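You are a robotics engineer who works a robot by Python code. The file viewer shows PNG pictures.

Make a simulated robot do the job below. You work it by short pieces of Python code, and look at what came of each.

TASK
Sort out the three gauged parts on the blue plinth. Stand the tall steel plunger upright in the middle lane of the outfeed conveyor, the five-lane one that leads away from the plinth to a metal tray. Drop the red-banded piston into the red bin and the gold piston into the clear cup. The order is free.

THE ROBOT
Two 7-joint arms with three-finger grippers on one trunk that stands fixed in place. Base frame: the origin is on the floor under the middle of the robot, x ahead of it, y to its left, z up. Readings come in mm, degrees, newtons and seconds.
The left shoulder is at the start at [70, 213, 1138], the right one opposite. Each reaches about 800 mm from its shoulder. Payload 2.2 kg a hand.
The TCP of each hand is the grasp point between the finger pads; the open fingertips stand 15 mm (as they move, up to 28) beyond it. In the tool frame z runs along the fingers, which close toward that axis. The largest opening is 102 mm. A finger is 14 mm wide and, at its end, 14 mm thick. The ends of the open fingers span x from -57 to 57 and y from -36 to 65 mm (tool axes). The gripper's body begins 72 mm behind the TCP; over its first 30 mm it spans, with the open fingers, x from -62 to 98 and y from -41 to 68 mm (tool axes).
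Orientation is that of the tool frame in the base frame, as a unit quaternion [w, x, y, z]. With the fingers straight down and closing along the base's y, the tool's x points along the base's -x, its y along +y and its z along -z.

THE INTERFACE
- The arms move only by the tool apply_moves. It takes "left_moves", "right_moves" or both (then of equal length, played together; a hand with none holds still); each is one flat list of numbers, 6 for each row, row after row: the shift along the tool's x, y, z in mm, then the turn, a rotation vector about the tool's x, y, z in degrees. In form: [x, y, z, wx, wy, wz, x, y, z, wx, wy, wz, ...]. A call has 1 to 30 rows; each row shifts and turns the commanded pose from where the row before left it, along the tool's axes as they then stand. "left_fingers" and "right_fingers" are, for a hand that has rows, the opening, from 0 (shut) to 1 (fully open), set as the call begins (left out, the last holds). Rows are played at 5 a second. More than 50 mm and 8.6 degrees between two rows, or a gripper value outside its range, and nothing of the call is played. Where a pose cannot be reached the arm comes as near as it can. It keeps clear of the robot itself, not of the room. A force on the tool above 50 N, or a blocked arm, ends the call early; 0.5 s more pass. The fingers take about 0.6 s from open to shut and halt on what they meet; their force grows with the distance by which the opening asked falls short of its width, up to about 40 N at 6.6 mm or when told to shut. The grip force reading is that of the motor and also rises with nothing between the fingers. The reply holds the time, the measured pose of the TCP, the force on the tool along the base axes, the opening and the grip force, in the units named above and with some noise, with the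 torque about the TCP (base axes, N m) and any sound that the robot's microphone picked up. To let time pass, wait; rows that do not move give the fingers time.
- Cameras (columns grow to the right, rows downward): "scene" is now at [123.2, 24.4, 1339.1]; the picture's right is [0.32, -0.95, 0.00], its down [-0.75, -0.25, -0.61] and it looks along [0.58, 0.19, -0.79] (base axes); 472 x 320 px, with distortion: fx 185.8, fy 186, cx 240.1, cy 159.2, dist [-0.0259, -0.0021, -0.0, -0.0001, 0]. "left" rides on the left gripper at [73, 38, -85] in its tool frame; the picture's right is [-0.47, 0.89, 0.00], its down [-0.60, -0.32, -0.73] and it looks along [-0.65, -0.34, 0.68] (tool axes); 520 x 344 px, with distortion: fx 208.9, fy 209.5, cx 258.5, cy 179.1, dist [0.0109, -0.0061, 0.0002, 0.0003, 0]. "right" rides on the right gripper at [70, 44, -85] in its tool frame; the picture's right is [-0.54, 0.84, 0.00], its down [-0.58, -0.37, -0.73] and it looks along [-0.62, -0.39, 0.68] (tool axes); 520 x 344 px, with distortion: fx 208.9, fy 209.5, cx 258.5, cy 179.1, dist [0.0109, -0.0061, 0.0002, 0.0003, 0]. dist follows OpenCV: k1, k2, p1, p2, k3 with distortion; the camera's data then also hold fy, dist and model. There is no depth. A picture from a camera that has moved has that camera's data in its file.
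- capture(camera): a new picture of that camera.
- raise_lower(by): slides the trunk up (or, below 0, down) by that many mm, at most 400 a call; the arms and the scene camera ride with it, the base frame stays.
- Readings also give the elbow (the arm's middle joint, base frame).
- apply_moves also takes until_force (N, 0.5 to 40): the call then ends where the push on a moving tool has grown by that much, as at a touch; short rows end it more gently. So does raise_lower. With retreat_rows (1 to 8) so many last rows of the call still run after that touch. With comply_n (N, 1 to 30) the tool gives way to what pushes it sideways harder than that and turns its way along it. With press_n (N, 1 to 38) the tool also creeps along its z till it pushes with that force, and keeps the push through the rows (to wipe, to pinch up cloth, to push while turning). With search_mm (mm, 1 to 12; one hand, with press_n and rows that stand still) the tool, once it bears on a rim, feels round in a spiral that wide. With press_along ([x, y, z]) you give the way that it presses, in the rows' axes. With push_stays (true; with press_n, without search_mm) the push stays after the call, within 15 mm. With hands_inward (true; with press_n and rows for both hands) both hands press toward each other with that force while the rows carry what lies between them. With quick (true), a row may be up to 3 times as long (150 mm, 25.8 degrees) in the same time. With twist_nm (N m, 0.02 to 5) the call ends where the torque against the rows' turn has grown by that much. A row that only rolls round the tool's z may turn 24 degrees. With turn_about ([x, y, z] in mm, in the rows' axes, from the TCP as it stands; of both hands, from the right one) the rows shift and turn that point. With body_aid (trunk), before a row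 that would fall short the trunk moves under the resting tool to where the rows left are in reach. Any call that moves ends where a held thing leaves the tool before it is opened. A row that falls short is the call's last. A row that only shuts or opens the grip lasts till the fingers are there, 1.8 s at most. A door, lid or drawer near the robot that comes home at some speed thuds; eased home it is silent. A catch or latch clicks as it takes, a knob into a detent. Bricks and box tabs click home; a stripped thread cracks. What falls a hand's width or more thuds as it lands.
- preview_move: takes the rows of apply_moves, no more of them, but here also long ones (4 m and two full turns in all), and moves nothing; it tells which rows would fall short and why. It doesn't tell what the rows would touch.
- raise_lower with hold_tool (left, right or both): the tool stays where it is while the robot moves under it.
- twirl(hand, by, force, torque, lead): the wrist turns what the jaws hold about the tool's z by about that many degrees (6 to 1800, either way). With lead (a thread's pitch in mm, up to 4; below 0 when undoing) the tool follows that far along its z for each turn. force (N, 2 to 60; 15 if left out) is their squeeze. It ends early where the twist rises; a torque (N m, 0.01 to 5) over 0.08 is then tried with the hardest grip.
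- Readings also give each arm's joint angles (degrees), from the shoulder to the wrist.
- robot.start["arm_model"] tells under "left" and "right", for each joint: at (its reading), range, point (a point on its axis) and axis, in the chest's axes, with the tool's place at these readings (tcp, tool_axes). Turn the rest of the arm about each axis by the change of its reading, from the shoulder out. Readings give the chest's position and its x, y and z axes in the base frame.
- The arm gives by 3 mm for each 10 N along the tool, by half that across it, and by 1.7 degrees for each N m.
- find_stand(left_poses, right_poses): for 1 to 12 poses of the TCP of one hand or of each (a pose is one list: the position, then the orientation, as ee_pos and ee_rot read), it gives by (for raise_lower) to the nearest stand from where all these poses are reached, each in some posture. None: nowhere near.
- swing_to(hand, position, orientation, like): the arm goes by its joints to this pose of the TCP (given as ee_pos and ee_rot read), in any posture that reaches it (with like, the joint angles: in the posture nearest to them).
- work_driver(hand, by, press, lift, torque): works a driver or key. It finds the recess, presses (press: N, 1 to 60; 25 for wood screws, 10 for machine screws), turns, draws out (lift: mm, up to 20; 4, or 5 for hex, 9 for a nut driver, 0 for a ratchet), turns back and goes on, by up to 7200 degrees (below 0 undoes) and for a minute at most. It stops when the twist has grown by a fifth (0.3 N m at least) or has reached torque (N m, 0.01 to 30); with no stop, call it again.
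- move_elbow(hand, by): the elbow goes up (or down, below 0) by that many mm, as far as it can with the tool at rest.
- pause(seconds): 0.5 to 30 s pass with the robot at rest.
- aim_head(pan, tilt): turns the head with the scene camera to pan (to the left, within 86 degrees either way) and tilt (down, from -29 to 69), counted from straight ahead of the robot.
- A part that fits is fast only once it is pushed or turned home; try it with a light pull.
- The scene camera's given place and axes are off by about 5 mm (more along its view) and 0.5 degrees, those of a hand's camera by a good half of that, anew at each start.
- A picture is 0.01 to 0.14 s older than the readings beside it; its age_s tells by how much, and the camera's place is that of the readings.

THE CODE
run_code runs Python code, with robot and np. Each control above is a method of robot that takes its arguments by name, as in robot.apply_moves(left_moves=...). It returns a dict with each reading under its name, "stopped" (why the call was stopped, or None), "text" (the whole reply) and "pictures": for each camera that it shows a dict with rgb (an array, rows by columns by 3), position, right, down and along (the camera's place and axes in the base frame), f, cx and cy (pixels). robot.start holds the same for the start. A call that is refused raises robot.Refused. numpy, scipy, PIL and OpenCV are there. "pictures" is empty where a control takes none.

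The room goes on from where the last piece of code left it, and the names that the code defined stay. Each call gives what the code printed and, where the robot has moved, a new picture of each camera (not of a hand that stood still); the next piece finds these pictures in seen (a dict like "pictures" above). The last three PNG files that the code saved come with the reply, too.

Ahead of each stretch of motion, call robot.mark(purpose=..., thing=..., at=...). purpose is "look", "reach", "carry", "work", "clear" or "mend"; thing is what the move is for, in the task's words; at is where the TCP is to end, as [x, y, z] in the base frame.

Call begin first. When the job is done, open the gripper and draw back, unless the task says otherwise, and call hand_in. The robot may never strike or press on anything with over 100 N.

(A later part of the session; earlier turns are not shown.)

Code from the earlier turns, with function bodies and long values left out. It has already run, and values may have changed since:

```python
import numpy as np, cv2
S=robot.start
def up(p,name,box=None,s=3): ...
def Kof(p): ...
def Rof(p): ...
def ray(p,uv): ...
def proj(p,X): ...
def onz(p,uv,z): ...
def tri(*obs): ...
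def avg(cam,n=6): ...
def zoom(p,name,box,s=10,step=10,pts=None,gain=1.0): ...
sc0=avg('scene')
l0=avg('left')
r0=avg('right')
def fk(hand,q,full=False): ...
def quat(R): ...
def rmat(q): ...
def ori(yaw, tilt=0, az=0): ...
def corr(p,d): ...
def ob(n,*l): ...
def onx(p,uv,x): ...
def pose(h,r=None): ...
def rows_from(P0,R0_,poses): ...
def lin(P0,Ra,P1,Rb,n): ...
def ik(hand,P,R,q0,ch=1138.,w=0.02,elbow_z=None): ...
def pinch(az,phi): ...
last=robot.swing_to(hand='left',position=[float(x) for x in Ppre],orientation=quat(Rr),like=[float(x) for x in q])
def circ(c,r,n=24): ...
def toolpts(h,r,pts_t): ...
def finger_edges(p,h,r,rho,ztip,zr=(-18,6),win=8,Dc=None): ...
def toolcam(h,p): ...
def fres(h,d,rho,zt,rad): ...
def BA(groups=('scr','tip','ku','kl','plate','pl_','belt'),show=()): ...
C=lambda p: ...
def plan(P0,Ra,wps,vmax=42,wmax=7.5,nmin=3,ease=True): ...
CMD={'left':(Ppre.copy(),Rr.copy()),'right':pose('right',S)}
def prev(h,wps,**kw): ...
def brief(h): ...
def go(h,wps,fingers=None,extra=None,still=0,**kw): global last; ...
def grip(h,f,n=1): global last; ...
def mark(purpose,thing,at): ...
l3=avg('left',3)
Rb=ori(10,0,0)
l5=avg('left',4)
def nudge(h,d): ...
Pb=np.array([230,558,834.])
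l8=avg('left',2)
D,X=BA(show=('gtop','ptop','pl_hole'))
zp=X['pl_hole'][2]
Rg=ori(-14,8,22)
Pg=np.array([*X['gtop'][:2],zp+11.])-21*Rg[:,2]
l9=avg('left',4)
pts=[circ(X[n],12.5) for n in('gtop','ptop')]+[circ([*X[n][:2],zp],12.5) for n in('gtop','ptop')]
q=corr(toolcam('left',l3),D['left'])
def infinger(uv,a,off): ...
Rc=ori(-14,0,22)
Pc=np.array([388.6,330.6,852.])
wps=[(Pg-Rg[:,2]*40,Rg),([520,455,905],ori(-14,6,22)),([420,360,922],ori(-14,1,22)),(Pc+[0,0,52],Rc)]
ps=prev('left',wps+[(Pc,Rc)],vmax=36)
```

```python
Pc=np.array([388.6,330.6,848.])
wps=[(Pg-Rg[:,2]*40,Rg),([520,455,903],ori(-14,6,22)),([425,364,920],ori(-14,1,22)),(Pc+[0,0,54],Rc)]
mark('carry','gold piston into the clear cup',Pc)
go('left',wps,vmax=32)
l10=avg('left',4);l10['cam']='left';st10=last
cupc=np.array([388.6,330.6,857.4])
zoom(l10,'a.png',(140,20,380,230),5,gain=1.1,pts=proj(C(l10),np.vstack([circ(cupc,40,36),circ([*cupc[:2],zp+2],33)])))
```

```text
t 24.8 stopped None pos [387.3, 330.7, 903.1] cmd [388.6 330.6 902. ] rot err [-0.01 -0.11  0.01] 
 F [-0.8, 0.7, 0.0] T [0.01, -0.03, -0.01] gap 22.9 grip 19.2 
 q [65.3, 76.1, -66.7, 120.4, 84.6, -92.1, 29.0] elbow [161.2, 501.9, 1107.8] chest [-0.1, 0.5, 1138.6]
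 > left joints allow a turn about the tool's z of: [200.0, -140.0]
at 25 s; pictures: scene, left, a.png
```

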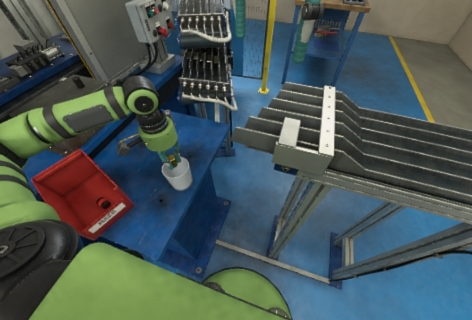

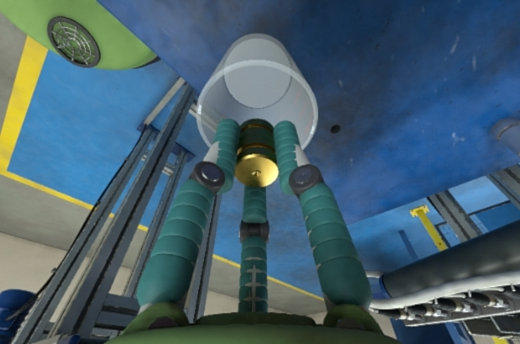

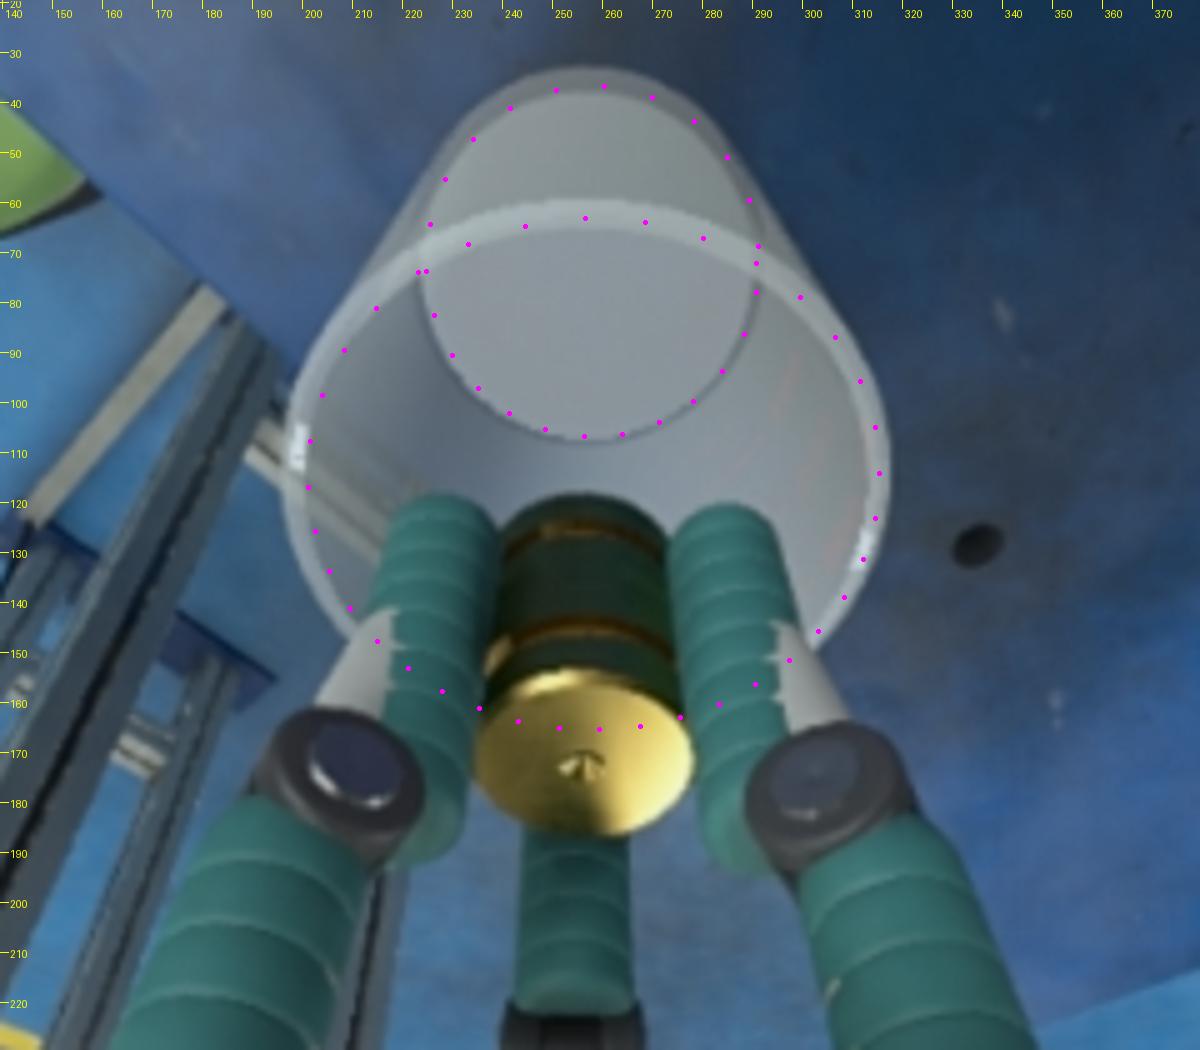

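```python
Pc=np.array([389.0,330.4,845.])
mark('carry','gold piston into the clear cup',Pc)
go('left',[(Pc,Rc)],vmax=22)
if not last['stopped'] and np.linalg.norm(last['left_wrist_force'])<4:
    mark('clear','gold piston',Pc)
    grip('left',0.33)
l11=avg('left',3);l11['cam']='left'
zoom(l11,'a.png',(140,40,380,260),5,gain=1.1,pts=proj(C(l11),np.vstack([circ(cupc,40,36),circ([*cupc[:2],zp+2],33)])))
```

```text
t 26.3 stopped None pos [389.7, 331.4, 843.7] cmd [389.  330.4 845. ] rot err [-0.01 -0.11  0.01] 
 F [-0.3, -0.4, -0.4] T [-0.04, -0.03, 0.02] gap 22.9 grip 19.4 
 q [58.6, 74.7, -70.2, 117.8, 77.9, -84.1, 28.3] elbow [165.2, 498.4, 1091.5] chest [-0.1, 0.5, 1138.6]
 > left joints allow a turn about the tool's z of: [200.0, -140.0]
t 26.9 stopped None pos [388.8, 331.2, 845.6] cmd [389.  330.4 845. ] rot err [-0.01 -0.11  0.01] 
 F [0.0, -0.1, 0.7] T [0.04, -0.02, -0.04] gap 31.8 grip 0.2 
 q [58.6, 74.7, -70.2, 117.8, 78.0, -84.3, 28.3] elbow [165.2, 498.4, 1091.5] chest [-0.2, 0.4, 1138.6]
 > left joints allow a turn about the tool's z of: [200.0, -140.0]
at 27 s; pictures: scene, left, a.png
```

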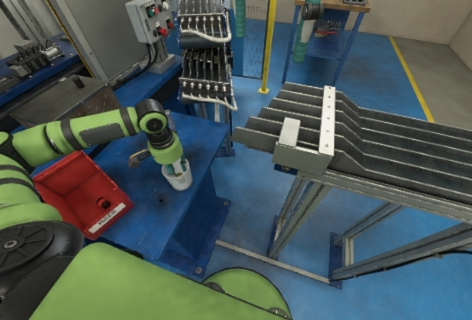

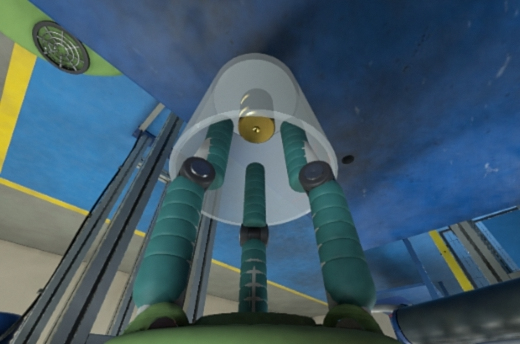

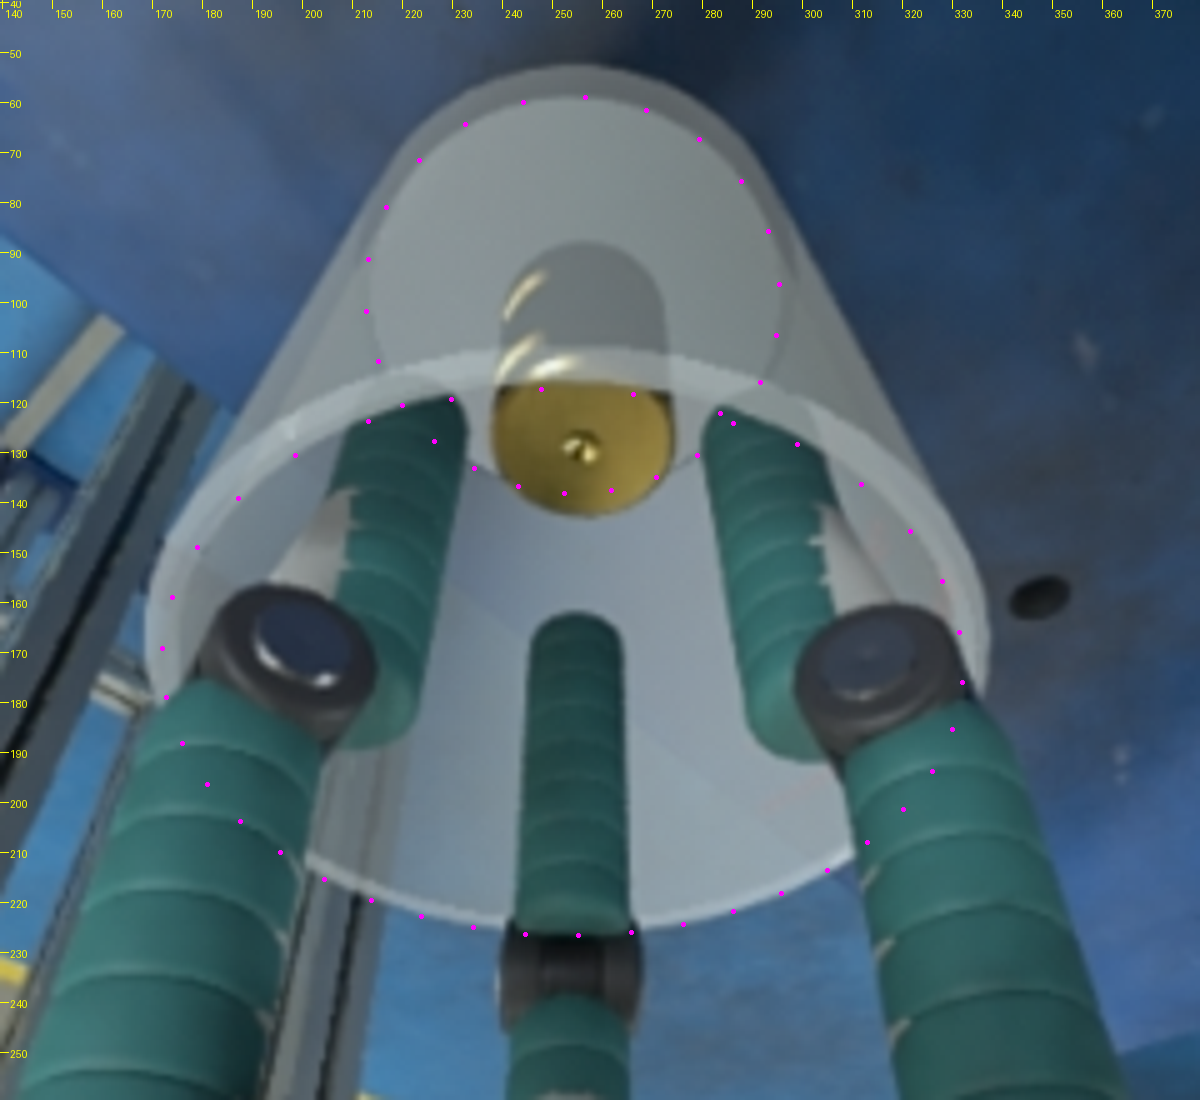

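```python
print('infeed loops',tri((C(sc0),(236,109)),(C(l0),(250,180)),(C(r0),(388,105))),tri((C(sc0),(229,37)),(C(l0),(311,251)),(C(r0),(483,197))))
ptop=X['ptop'].copy(); H=ptop[2]-zp; print(ptop,H)
ct=np.array([0,-11.2,5.])   # pinch point in the tool frame
hh=18.
Rp=pinch(22,45); Pp=ptop-[0,0,hh]-Rp@ct
print(Pp,Rp.round(2))
wps=[(Pc+[0,0,50],Rc),([450,400,935],ori(-35,20,22)),(Pp-Rp[:,2]*80,Rp),(Pp,Rp)]
ps=prev('left',wps,vmax=36); print(np.array([np.r_[p,R[:,2]*100] for p,R in ps]).round(0))
for yl,az in [(-200,-40),(-230,-42),(-200,-50)]:
    Rl=pinch(az,45); Pl=np.array([536.2,yl,993+H-hh])-Rl@ct
    chain=[(Pc+[0,0,50],Rc),(Pp-Rp[:,2]*80,Rp),(Pp,Rp),(Pp+[-5,-5,60],Rp),([585,400,1030],pinch(15,45)),([555,230,1160],pinch(0,45)),([540,50,1180],pinch(-18,45)),([535,-110,1175],pinch(-32,45)),(Pl+[0,0,50],Rl),(Pl,Rl)]
    n=len(chain); 
    RP=(np.array([400,-400,1256.]),ori(-45))
    rch=[CMD['right']]*3+[(np.array([430,-170,1256.]),ori(-22)),RP]+[RP]*(n-5)
    print(yl,az,Pl.round(0),robot.preview_move(left_moves=rows_from(*CMD['left'],chain),right_moves=rows_from(*CMD['right'],rch))['text'])
```

```text
infeed loops (array([715.2, 238.9, 871. ]), [[-0.5, -0.6], [0.4, 0.3], [-2.1, -0.4]]) (array([ 945.2,  344.4, 1046.3]), [[0.1, -0.3], [0.4, 1.1], [-1.4, -1.8]])
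[629.17545923 514.03961371 854.27447383] 86.41120311321527
[633.24029077 515.68191225 847.72960368] [[-0.37  0.66  0.66]
 [ 0.93  0.26  0.26]
 [ 0.    0.71 -0.71]]
16 rows: every row is in reach
[[ 389.  330.  854.    0.    0. -100.]
 [ 389.  330.  881.    0.    0. -100.]
 [ 395.  339.  911.    4.    2. -100.]
 [ 410.  356.  923.   12.    6.  -99.]
 [ 425.  374.  930.   21.    9.  -97.]
 [ 442.  392.  934.   28.   12.  -95.]
 [ 460.  410.  935.   35.   15.  -92.]
 [ 478.  425.  933.   42.   18.  -89.]
 [ 496.  439.  930.   48.   21.  -85.]
 [ 514.  453.  926.   54.   24.  -81.]
 [ 537.  468.  920.   60.   25.  -76.]
 [ 565.  486.  911.   65.   26.  -72.]
 [ 594.  501.  896.   66.   26.  -71.]
 [ 617.  510.  870.   66.   26.  -71.]
 [ 629.  514.  853.   66.   26.  -71.]
 [ 633.  516.  848.   66.   26.  -71.]]
-200 -40 [ 540. -203. 1073.] every row is in reach
-230 -42 [ 539. -233. 1073.] every row is in reach
-200 -50 [ 539. -203. 1073.] every row is in reach
at 27 s; pictures: scene
```

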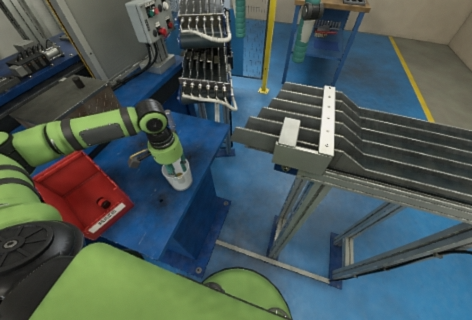

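```python
wps=[(Pc+[0,0,54],Rc),([450,400,938],ori(-35,20,22)),(Pp-Rp[:,2]*90,Rp)]
mark('reach','tall steel plunger',Pp)
go('left',wps,vmax=36)
l12=avg('left',5);l12['cam']='left';st12=last
pts=[circ(ptop,12.75),circ([*ptop[:2],zp],12.75),circ(ptop-[0,0,hh],12.75)]
zoom(l12,'a.png',(130,20,380,260),5,gain=1.3,pts=proj(C(l12),np.vstack(pts)))
```

```text
t 30.1 stopped None pos [573.7, 492.5, 910.9] cmd [574.2 491.8 911.4] rot err [-0.03 -0.12 -0.01] 
 F [0.0, -0.6, 0.4] T [0.05, 0.01, 0.02] gap 31.8 grip 0.1 
 q [62.3, 75.8, -70.4, 95.4, 47.0, -52.2, -34.7] elbow [165.6, 496.8, 1098.0] chest [0.6, 0.7, 1136.1]
 > left joints allow a turn about the tool's z of: [140.0, -210.0]
at 30 s; pictures: scene, left, a.png
```

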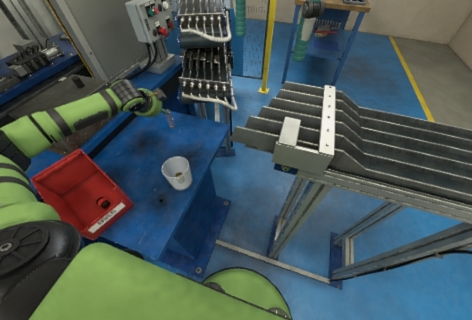

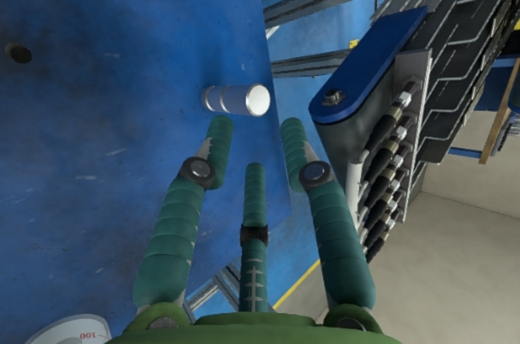

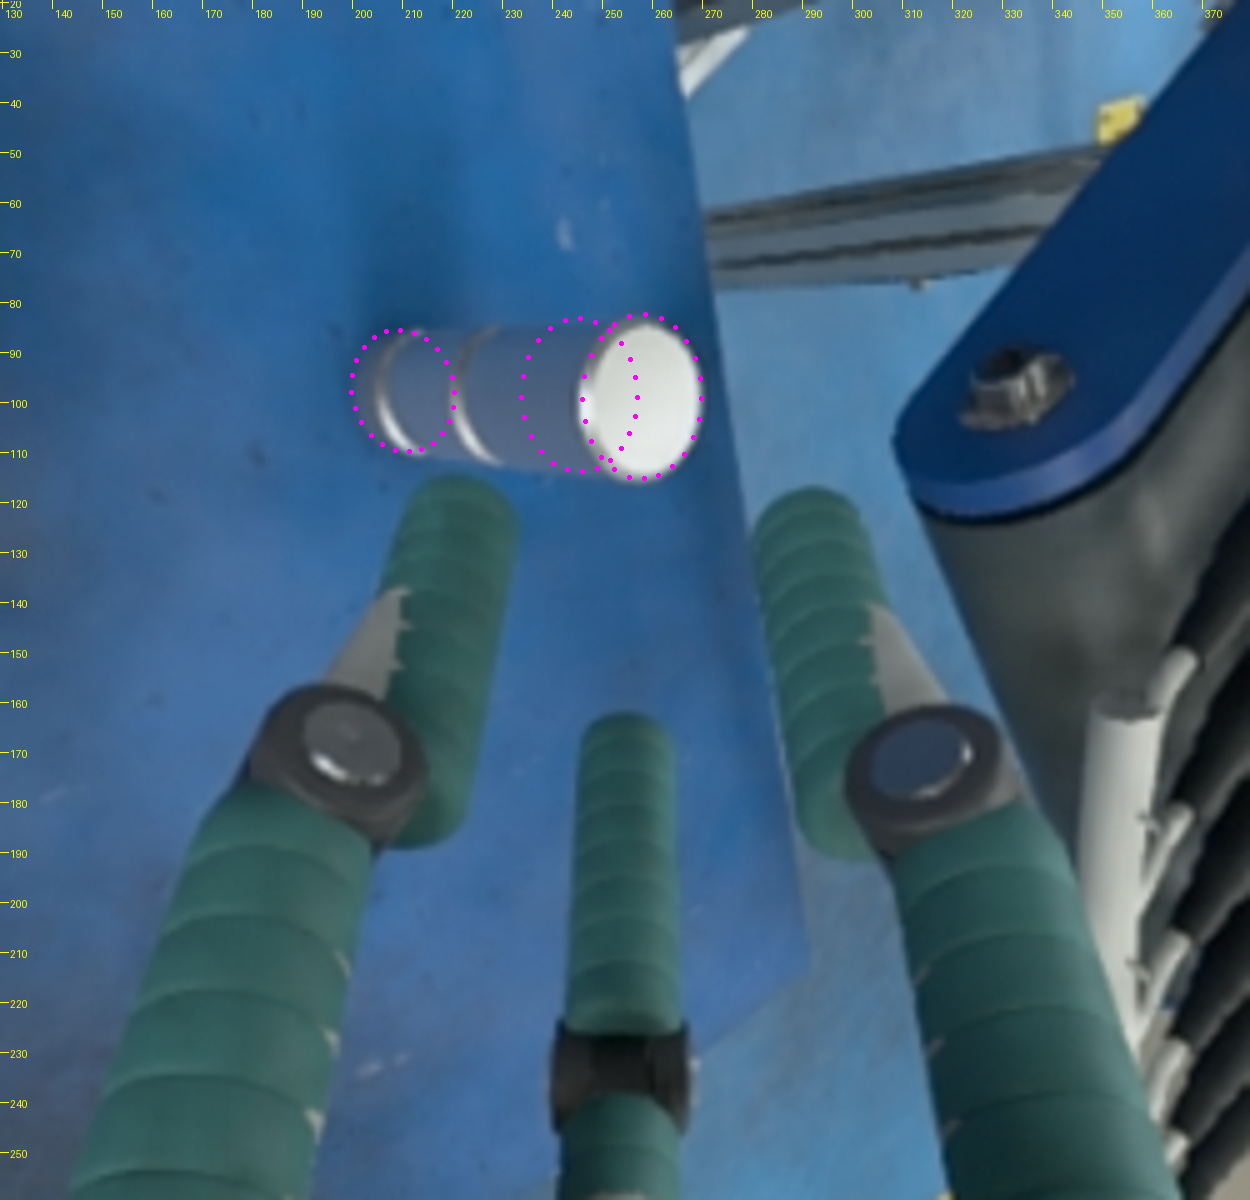

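```python
ob('ptop',(l12,(258.7,99.8)));ob('pl_corner',(l12,(291.5,213)))
ob('ptop',(l5,(447.6,252.3)));ob('gtop',(l9,(261.5,171.2)))
D,X=BA(show=('gtop','ptop','pl_hole','pl_corner','kl2','kl3'))
ptop=X['ptop'].copy(); zp=X['pl_hole'][2]; H=ptop[2]-zp; print(H)
Pp=ptop-[0,0,hh]-Rp@ct
mark('reach','tall steel plunger',Pp)
go('left',[(Pp,Rp)],fingers=0.55,vmax=20)
l13=avg('left',5);l13['cam']='left';st13=last
pts=[circ(ptop,12.75),circ([*ptop[:2],zp],12.75),circ(ptop-[0,0,hh],12.75)]
zoom(l13,'a.png',(130,60,380,280),5,gain=1.3,pts=proj(C(l13),np.vstack(pts)))
```

```text
scene [ 1.16 -5.82  1.89 -0.23  0.09 -0.06]
left [ 1.21  0.79  0.83  0.23  0.36 -0.12]
right [-2.58  2.68 -9.05  0.15  0.56  0.63]
ptop [629.7 514.3 853.6] [1.  0.5 1.3] [[-0.4, 0.1], [0.2, 0.1], [0.1, -0.2], [-0.6, 0.1], [0.1, -0.2], [-0.2, -0.2], [0.1, 0.3]]
gtop [574.8 504.7 801.9] [0.8 0.5 1.3] [[0.1, -0.3], [0.3, 0.5], [-0.7, 0.4], [0.4, -0.2], [0.1, 0.2], [-0.3, -0.1], [0.0, 0.1]]
pl_corner [726.8 273.4 766.9] [1.4 1.2 1.6] [[0.3, 0.6], [-0.0, -0.1], [0.8, 0.2], [-0.1, -0.2], [0.3, 0.1]]
pl_hole [300.8 360.1 767. ] [1.  1.1 1.6] [[-0.0, -0.0], [-0.0, -0.0]]
kl2 [ 513.6 -156.4 1021.4] [2.  2.4 2.6] [[-0.0, -0.0], [-0.0, -0.0]]
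kl3 [ 558.8 -156.  1021.4] [2.3 2.5 2.6] [[-0.0, 0.1], [0.0, 0.1]]
86.57119274108516
t 31.9 stopped None pos [634.6, 516.7, 849.3] cmd [633.8 515.9 847. ] rot err [-0.03 -0.12 -0.01] 
 F [0.3, -0.2, 0.8] T [-0.03, 0.0, 0.01] gap 54.0 grip 0.0 
 q [62.0, 61.4, -74.3, 69.1, 49.0, -40.2, -43.2] elbow [224.4, 464.2, 1068.9] chest [-0.4, -0.2, 1139.7]
 > left joints allow a turn about the tool's z of: [140.0, -360.0]
at 32 s; pictures: scene, left, a.png
```

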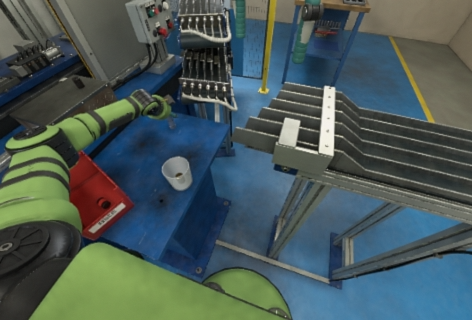

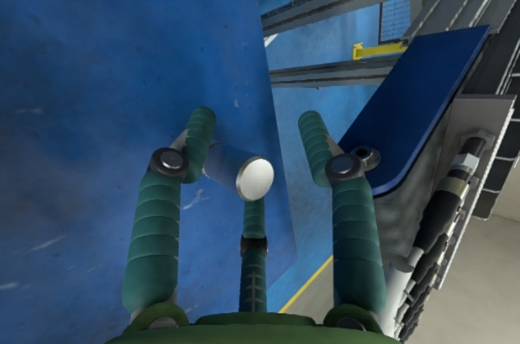

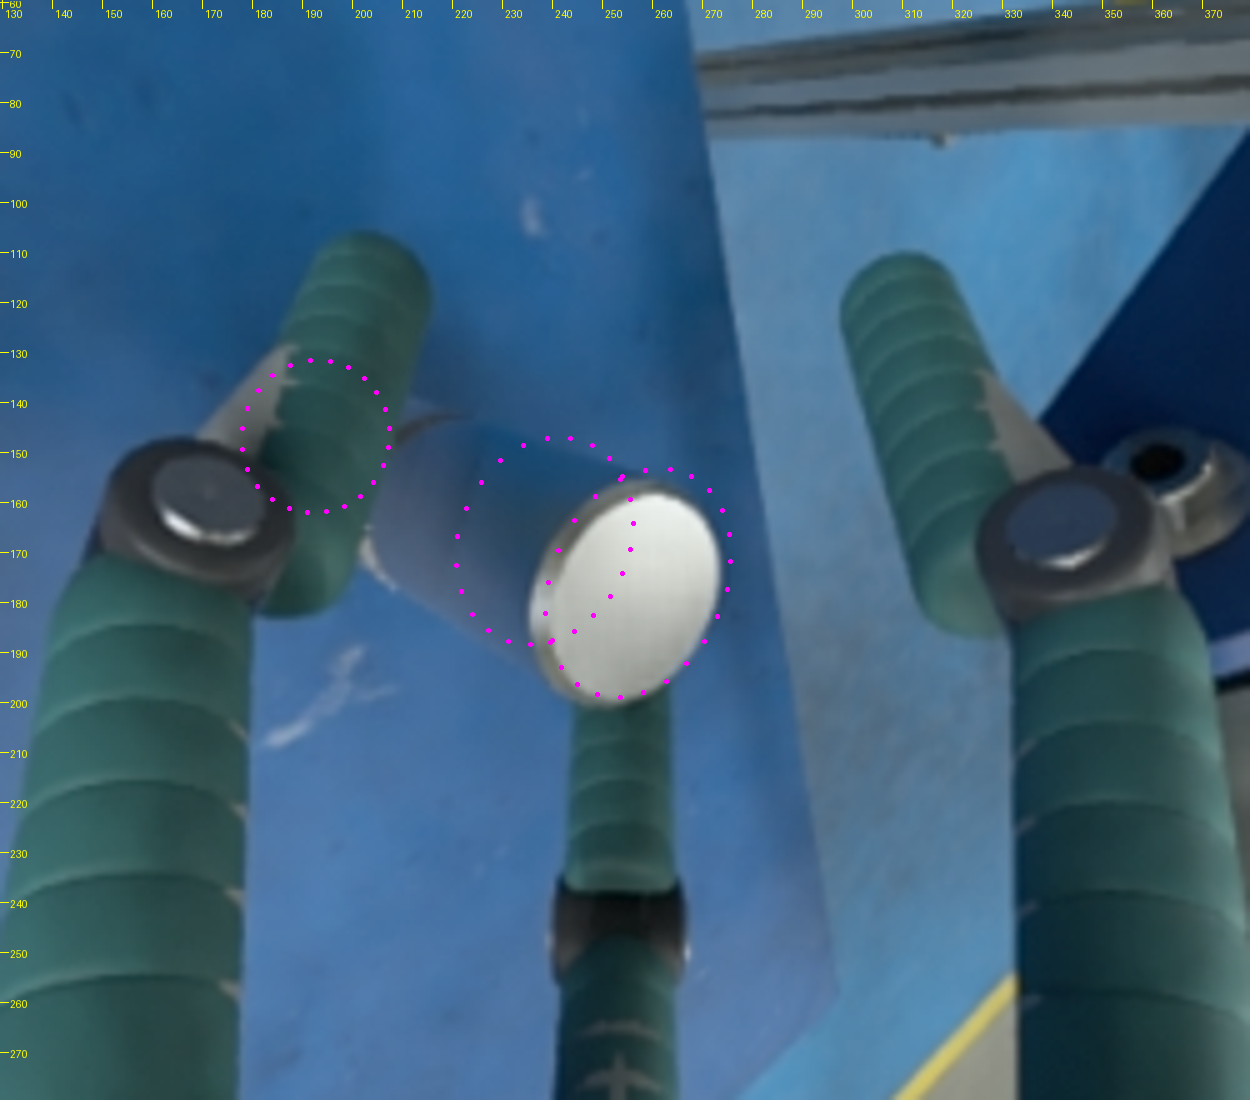

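```python
ob('ptop',(l13,(255.6,178.6)))
D,X=BA(show=('ptop','pl_hole'))
ptop=X['ptop'].copy(); zp=X['pl_hole'][2]
qt=corr(toolcam('left',l13),D['left']); qb=C(l13)
top_t=qt['position']+Rof(qt)@(Rof(qb).T@(ptop-qb['position'])); upv=Rof(qt)@Rof(qb).T@np.array([0,0,1.])
print('top in tool',top_t.round(1),'up',upv.round(3))
s=(top_t[1]+11.2)/upv[1]; print('pinch depth below top',s.round(1),'contact',(top_t-s*upv).round(1))
def cyl_t(top,upv,r=12.75,ds=(1.5,18,86.5),n=24):
    a=np.cross(upv,[1,0,0]);a/=np.linalg.norm(a);b=np.cross(upv,a);t=np.linspace(0,2*np.pi,n,endpoint=False)
    return np.vstack([top-d*upv+r*(np.outer(np.cos(t),a)+np.outer(np.sin(t),b)) for d in ds])
zoom(l13,'a.png',(170,110,300,220),9,gain=1.3,pts=proj(qt,cyl_t(top_t,upv)))
```

```text
scene [ 1.13 -5.46  2.35 -0.23  0.08 -0.07]
left [ 1.22  0.25  1.19  0.22  0.36 -0.14]
right [-2.64  2.2  -8.73  0.16  0.57  0.63]
ptop [629.2 514.3 853.1] [0.9 0.5 1.4] [[-0.4, 0.1], [0.1, 0.0], [0.1, -0.3], [-0.5, 0.1], [0.1, -0.2], [-0.5, -0.1], [0.2, 0.3], [0.2, -0.1]]
pl_hole [300.7 360.1 766.6] [1.  1.1 1.7] [[-0.0, -0.1], [-0.0, -0.0]]
top in tool [ 0.1  0.  -7.7] up [-0.     0.706 -0.708]
pinch depth below top 15.9 contact [  0.1 -11.2   3.5]
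at 32 s; pictures: a.png
```

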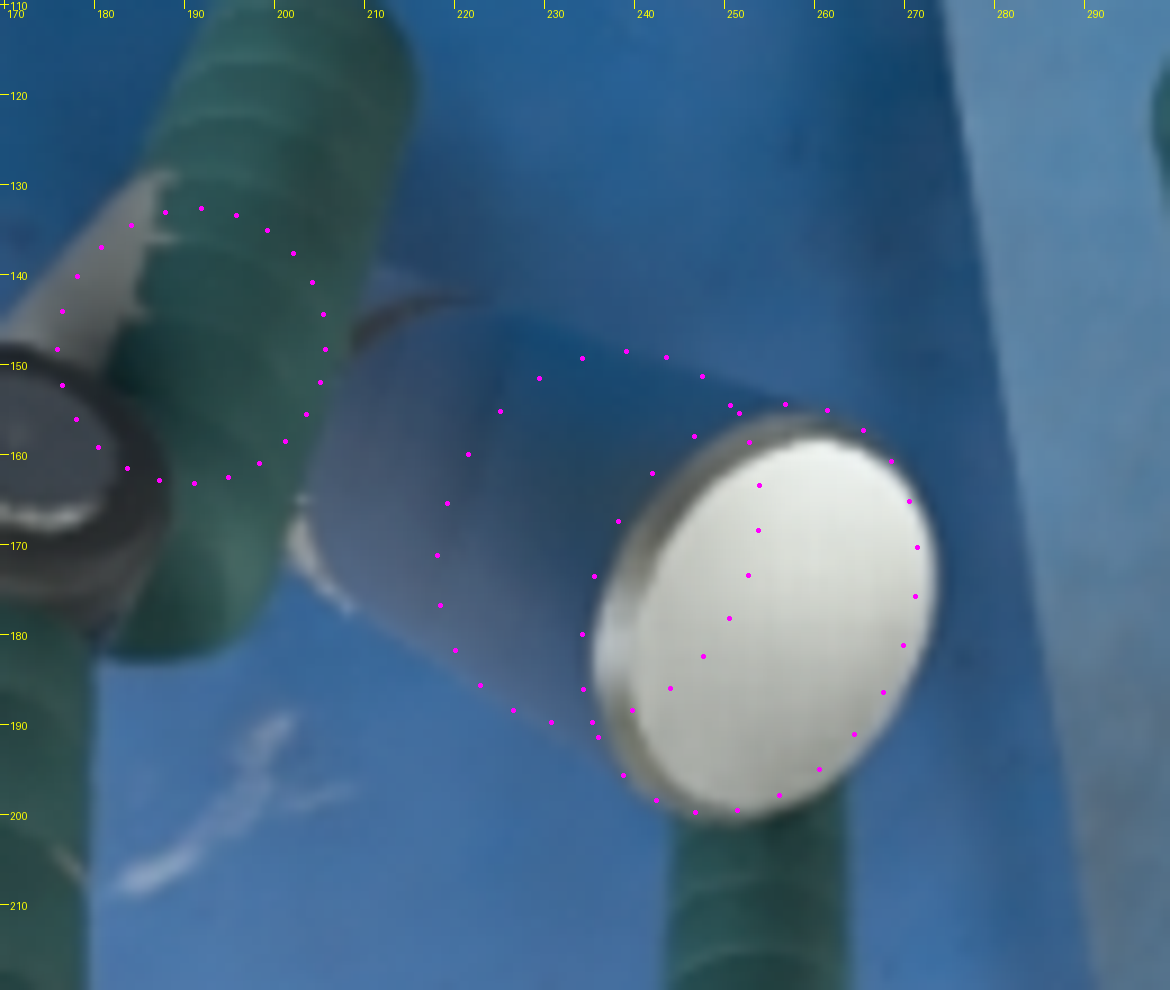

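```python
grip('left',0.262)
l14=avg('left',4);l14['cam']='left';st14=last
zoom(l14,'a.png',(170,100,330,240),7,gain=1.3,pts=proj(qt,cyl_t(top_t,upv)))
sc14=avg('scene',4);sc14['cam']='scene'
zoom(sc14,'b.png',(140,85,200,145),12,gain=1.3,pts=proj(C(sc14),np.vstack([circ(ptop,12.75,12),circ([*ptop[:2],zp],12.75,12)])))
```

```text
t 33.1 stopped None pos [634.7, 516.3, 849.3] cmd [633.8 515.9 847. ] rot err [-0.03 -0.12 -0.01] 
 F [-0.1, -1.0, 0.2] T [0.02, -0.03, 0.02] gap 28.4 grip 16.2 
 q [62.0, 61.4, -74.3, 69.2, 48.8, -40.2, -43.0] elbow [224.4, 464.2, 1068.9] chest [-0.4, -0.3, 1139.7]
 > left joints allow a turn about the tool's z of: [140.0, -360.0]
at 33 s; pictures: scene, left, a.png, b.png
```

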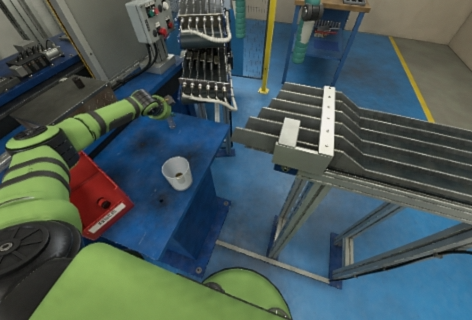

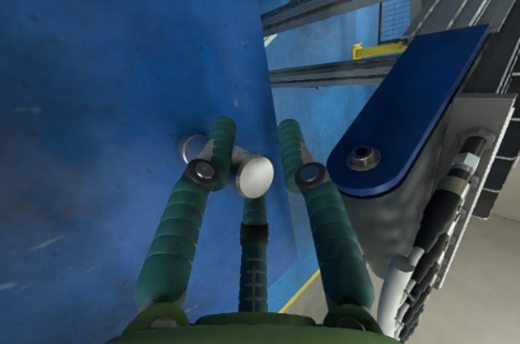

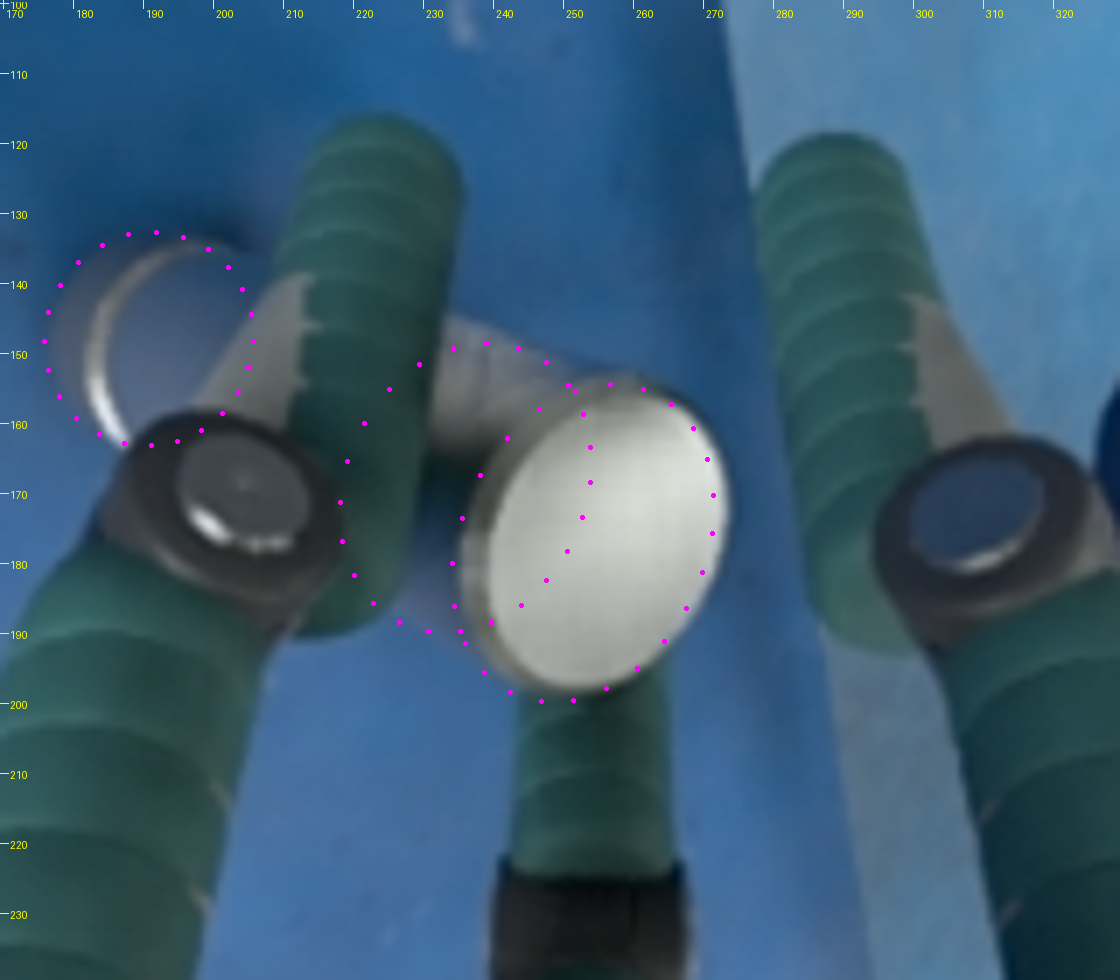

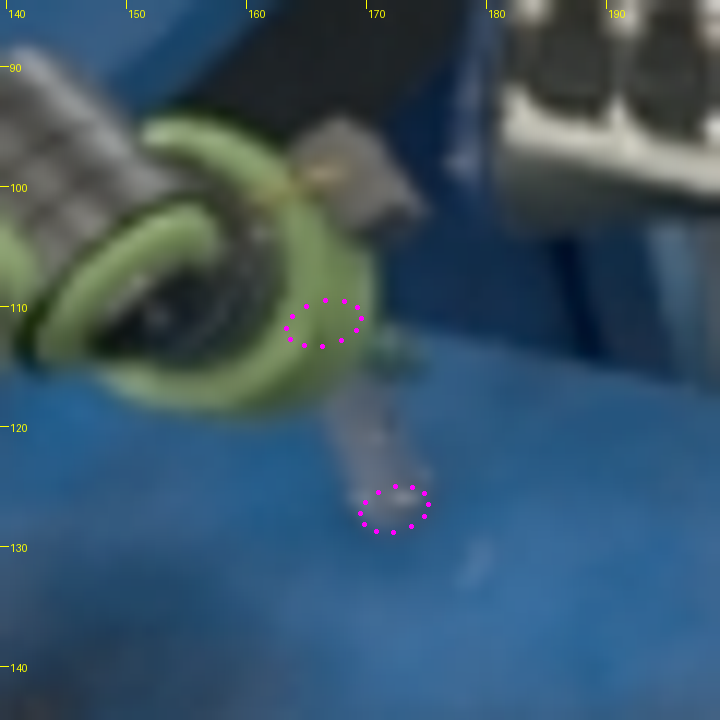

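```python
Rl=pinch(-42,45); Pl=np.array([536.2,-215,993+H-hh])-Rl@ct
mark('carry','tall steel plunger to the middle lane of the outfeed conveyor',Pl)
go('left',[nudge('left',[0,0,14])],vmax=8,still=3)
l15=avg('left',4);l15['cam']='left';st15=last
zoom(l15,'a.png',(170,100,330,240),7,gain=1.3,pts=proj(qt,cyl_t(top_t,upv)))
```

```text
t 34.6 stopped None pos [635.4, 516.4, 860.8] cmd [633.8 515.9 861. ] rot err [ 0.06 -0.17 -0.04] 
 F [0.6, 0.8, -2.1] T [0.03, 0.01, -0.04] gap 28.4 grip 15.9 
 q [63.2, 62.2, -73.8, 70.5, 49.8, -41.9, -44.0] elbow [221.4, 467.5, 1071.3] chest [0.1, 0.2, 1139.7]
 > left joints allow a turn about the tool's z of: [140.0, -360.0]
at 35 s; pictures: scene, left, a.png
```

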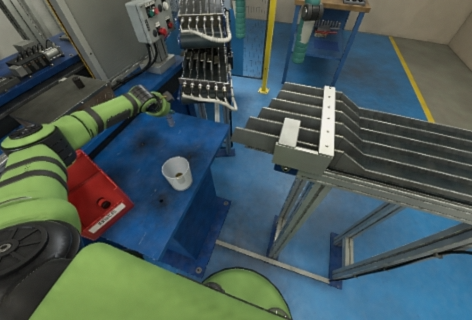

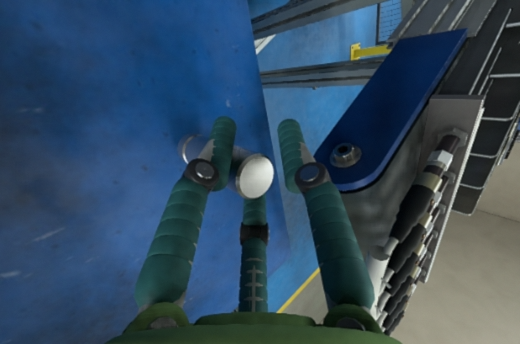

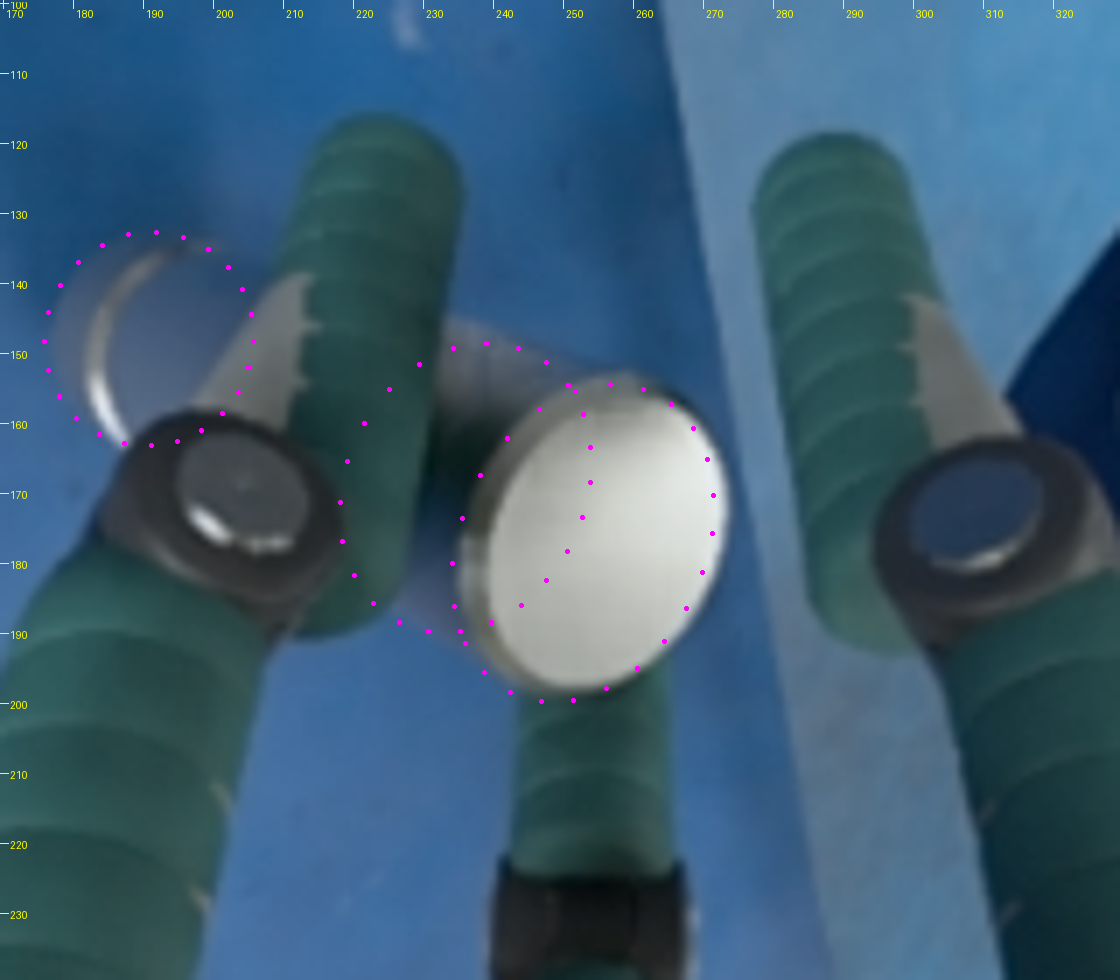

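```python
Pabove=Pl+[0,0,50]
wl=[([622,500,950],pinch(21,45)),([585,400,1075],pinch(14,45)),([553,240,1162],pinch(1,45)),([542,60,1182],pinch(-16,45)),([540,-100,1175],pinch(-31,45)),(Pabove,Rl)]
psL=plan(*CMD['left'],wl,vmax=36)
RP=(np.array([400,-410,1256.]),ori(-45))
psR=plan(*CMD['right'],[(np.array([425,-170,1256.]),ori(-22)),RP],vmax=42)
print(len(psL),len(psR))
psR2=psR+[psR[-1]]*(len(psL)-len(psR))
lm=rows_from(*CMD['left'],psL); rm=rows_from(*CMD['right'],psR2)
print(robot.preview_move(left_moves=lm,right_moves=rm)['text'])
print(np.array([np.r_[a[0],a[1][2,2]*100,b[0]] for a,b in zip(psL,psR2)]).round(0))
print(np.linalg.norm(np.array(lm).reshape(-1,6)[:,:3],axis=1).round(0))
qr=np.array(S['right_joint angles'])
for p,R in psR[::3]+[psR[-1]]:
    qr,e,el,wr=ik('right',p,R,qr); print(qr.round(0),round(e,1),el.round(0))
```

```text
28 14
every row is in reach
[[ 633.  516.  870.  -71.  411.   49. 1257.]
 [ 630.  513.  896.  -71.  415.   19. 1256.]
 [ 625.  505.  931.  -71.  419.  -21. 1256.]
 [ 619.  495.  964.  -71.  422.  -61. 1256.]
 [ 612.  478.  994.  -71.  424. -100. 1256.]
 [ 603.  457. 1021.  -71.  425. -140. 1256.]
 [ 595.  433. 1046.  -71.  425. -180. 1256.]
 [ 587.  407. 1069.  -71.  424. -220. 1256.]
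 [ 580.  380. 1091.  -71.  421. -260. 1256.]
 [ 573.  351. 1111.  -71.  417. -300. 1256.]
 [ 566.  322. 1130.  -71.  412. -339. 1256.]
 [ 560.  291. 1146.  -71.  406. -379. 1256.]
 [ 555.  258. 1158.  -71.  401. -402. 1256.]
 [ 551.  223. 1165.  -71.  400. -410. 1256.]
 [ 548.  188. 1171.  -71.  400. -410. 1256.]
 [ 546.  153. 1176.  -71.  400. -410. 1256.]
 [ 544.  118. 1179.  -71.  400. -410. 1256.]
 [ 543.   82. 1182.  -71.  400. -410. 1256.]
 [ 542.   47. 1182.  -71.  400. -410. 1256.]
 [ 541.   11. 1181.  -71.  400. -410. 1256.]
 [ 541.  -24. 1180.  -71.  400. -410. 1256.]
 [ 540.  -60. 1178.  -71.  400. -410. 1256.]
 [ 540.  -95. 1175.  -71.  400. -410. 1256.]
 [ 540. -130. 1169.  -71.  400. -410. 1256.]
 [ 540. -163. 1155.  -71.  400. -410. 1256.]
 [ 540. -194. 1138.  -71.  400. -410. 1256.]
 [ 539. -212. 1127.  -71.  400. -410. 1256.]
 [ 539. -218. 1123.  -71.  400. -410. 1256.]]
[ 9. 27. 36. 35. 35. 36. 36. 36. 36. 36. 36. 36. 36. 36. 36. 36. 36. 36. 36. 36. 36. 36. 36. 35. 35. 36. 21.  7.]
[ 131.   -3.  -84.   54.  -56.  115. -112.] 0.0 [ 295. -169. 1338.]
[ 132.   16.  -87.   71.  -54.  115. -105.] 0.0 [ 293. -270. 1337.]
[ 139.   33.  -99.   78.  -52.  115. -106.] 0.0 [ 252. -355. 1336.]
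[ 151.   44. -119.   78.  -52.  115. -115.] 0.0 [ 196. -406. 1336.]
[ 163.   48. -140.   71.  -54.  115. -125.] 0.0 [ 156. -426. 1337.]
[ 163.   48. -141.   71.  -54.  115. -126.] 0.0 [ 154. -427. 1337.]
at 35 s; pictures: scene
```

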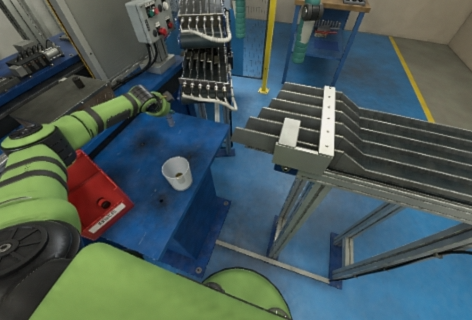

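```python
mark('carry','tall steel plunger to the middle lane of the outfeed conveyor (right hand makes way)',Pabove)
last=robot.apply_moves(left_moves=lm,right_moves=rm)
if not last['stopped']: CMD['left']=psL[-1];CMD['right']=psR[-1]
else: CMD['left']=pose('left');CMD['right']=pose('right')
brief('left');brief('right')
l16=avg('left',6);l16['cam']='left';st16=last
sc16=avg('scene',4);sc16['cam']='scene'
up(l16,'a.png')
zoom(l16,'b.png',(150,80,330,240),7,gain=1.3,pts=proj(qt,cyl_t(top_t,upv)))
zoom(sc16,'c.png',(300,50,472,200),7,gain=1.2)
```

```text
t 40.7 stopped None pos [536.8, -218.3, 1125.1] cmd [ 539.5 -217.9 1123. ] rot err [-0.46 -0.07  0.12] 
 F [0.0, -0.4, -4.5] T [0.01, -0.03, 0.01] gap 28.4 grip 15.9 
 q [97.4, -8.4, -71.9, 72.5, 63.2, -73.1, -50.1] elbow [359.4, 143.6, 1187.6] chest [0.1, -1.0, 1139.6]
 > left joints allow a turn about the tool's z of: [120.0, -210.0]
 > right joints allow a turn about the tool's z of: [300.0, -40.0]
t 40.7 stopped None pos [400.1, -409.4, 1256.5] cmd [ 400. -410. 1256.] rot err [0.24 0.27 0.03] 
 F [0.3, 0.8, 0.6] T [0.03, 0.01, 0.01] gap 99.4 grip 0.1 
 q [161.9, 49.1, -138.7, 70.6, -55.6, 116.0, -124.8] elbow [156.3, -428.6, 1335.0] chest [0.1, -1.0, 1139.6]
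 > left joints allow a turn about the tool's z of: [120.0, -210.0]
 > right joints allow a turn about the tool's z of: [300.0, -40.0]
at 41 s; pictures: scene, right, left, a.png, b.png, c.png
```

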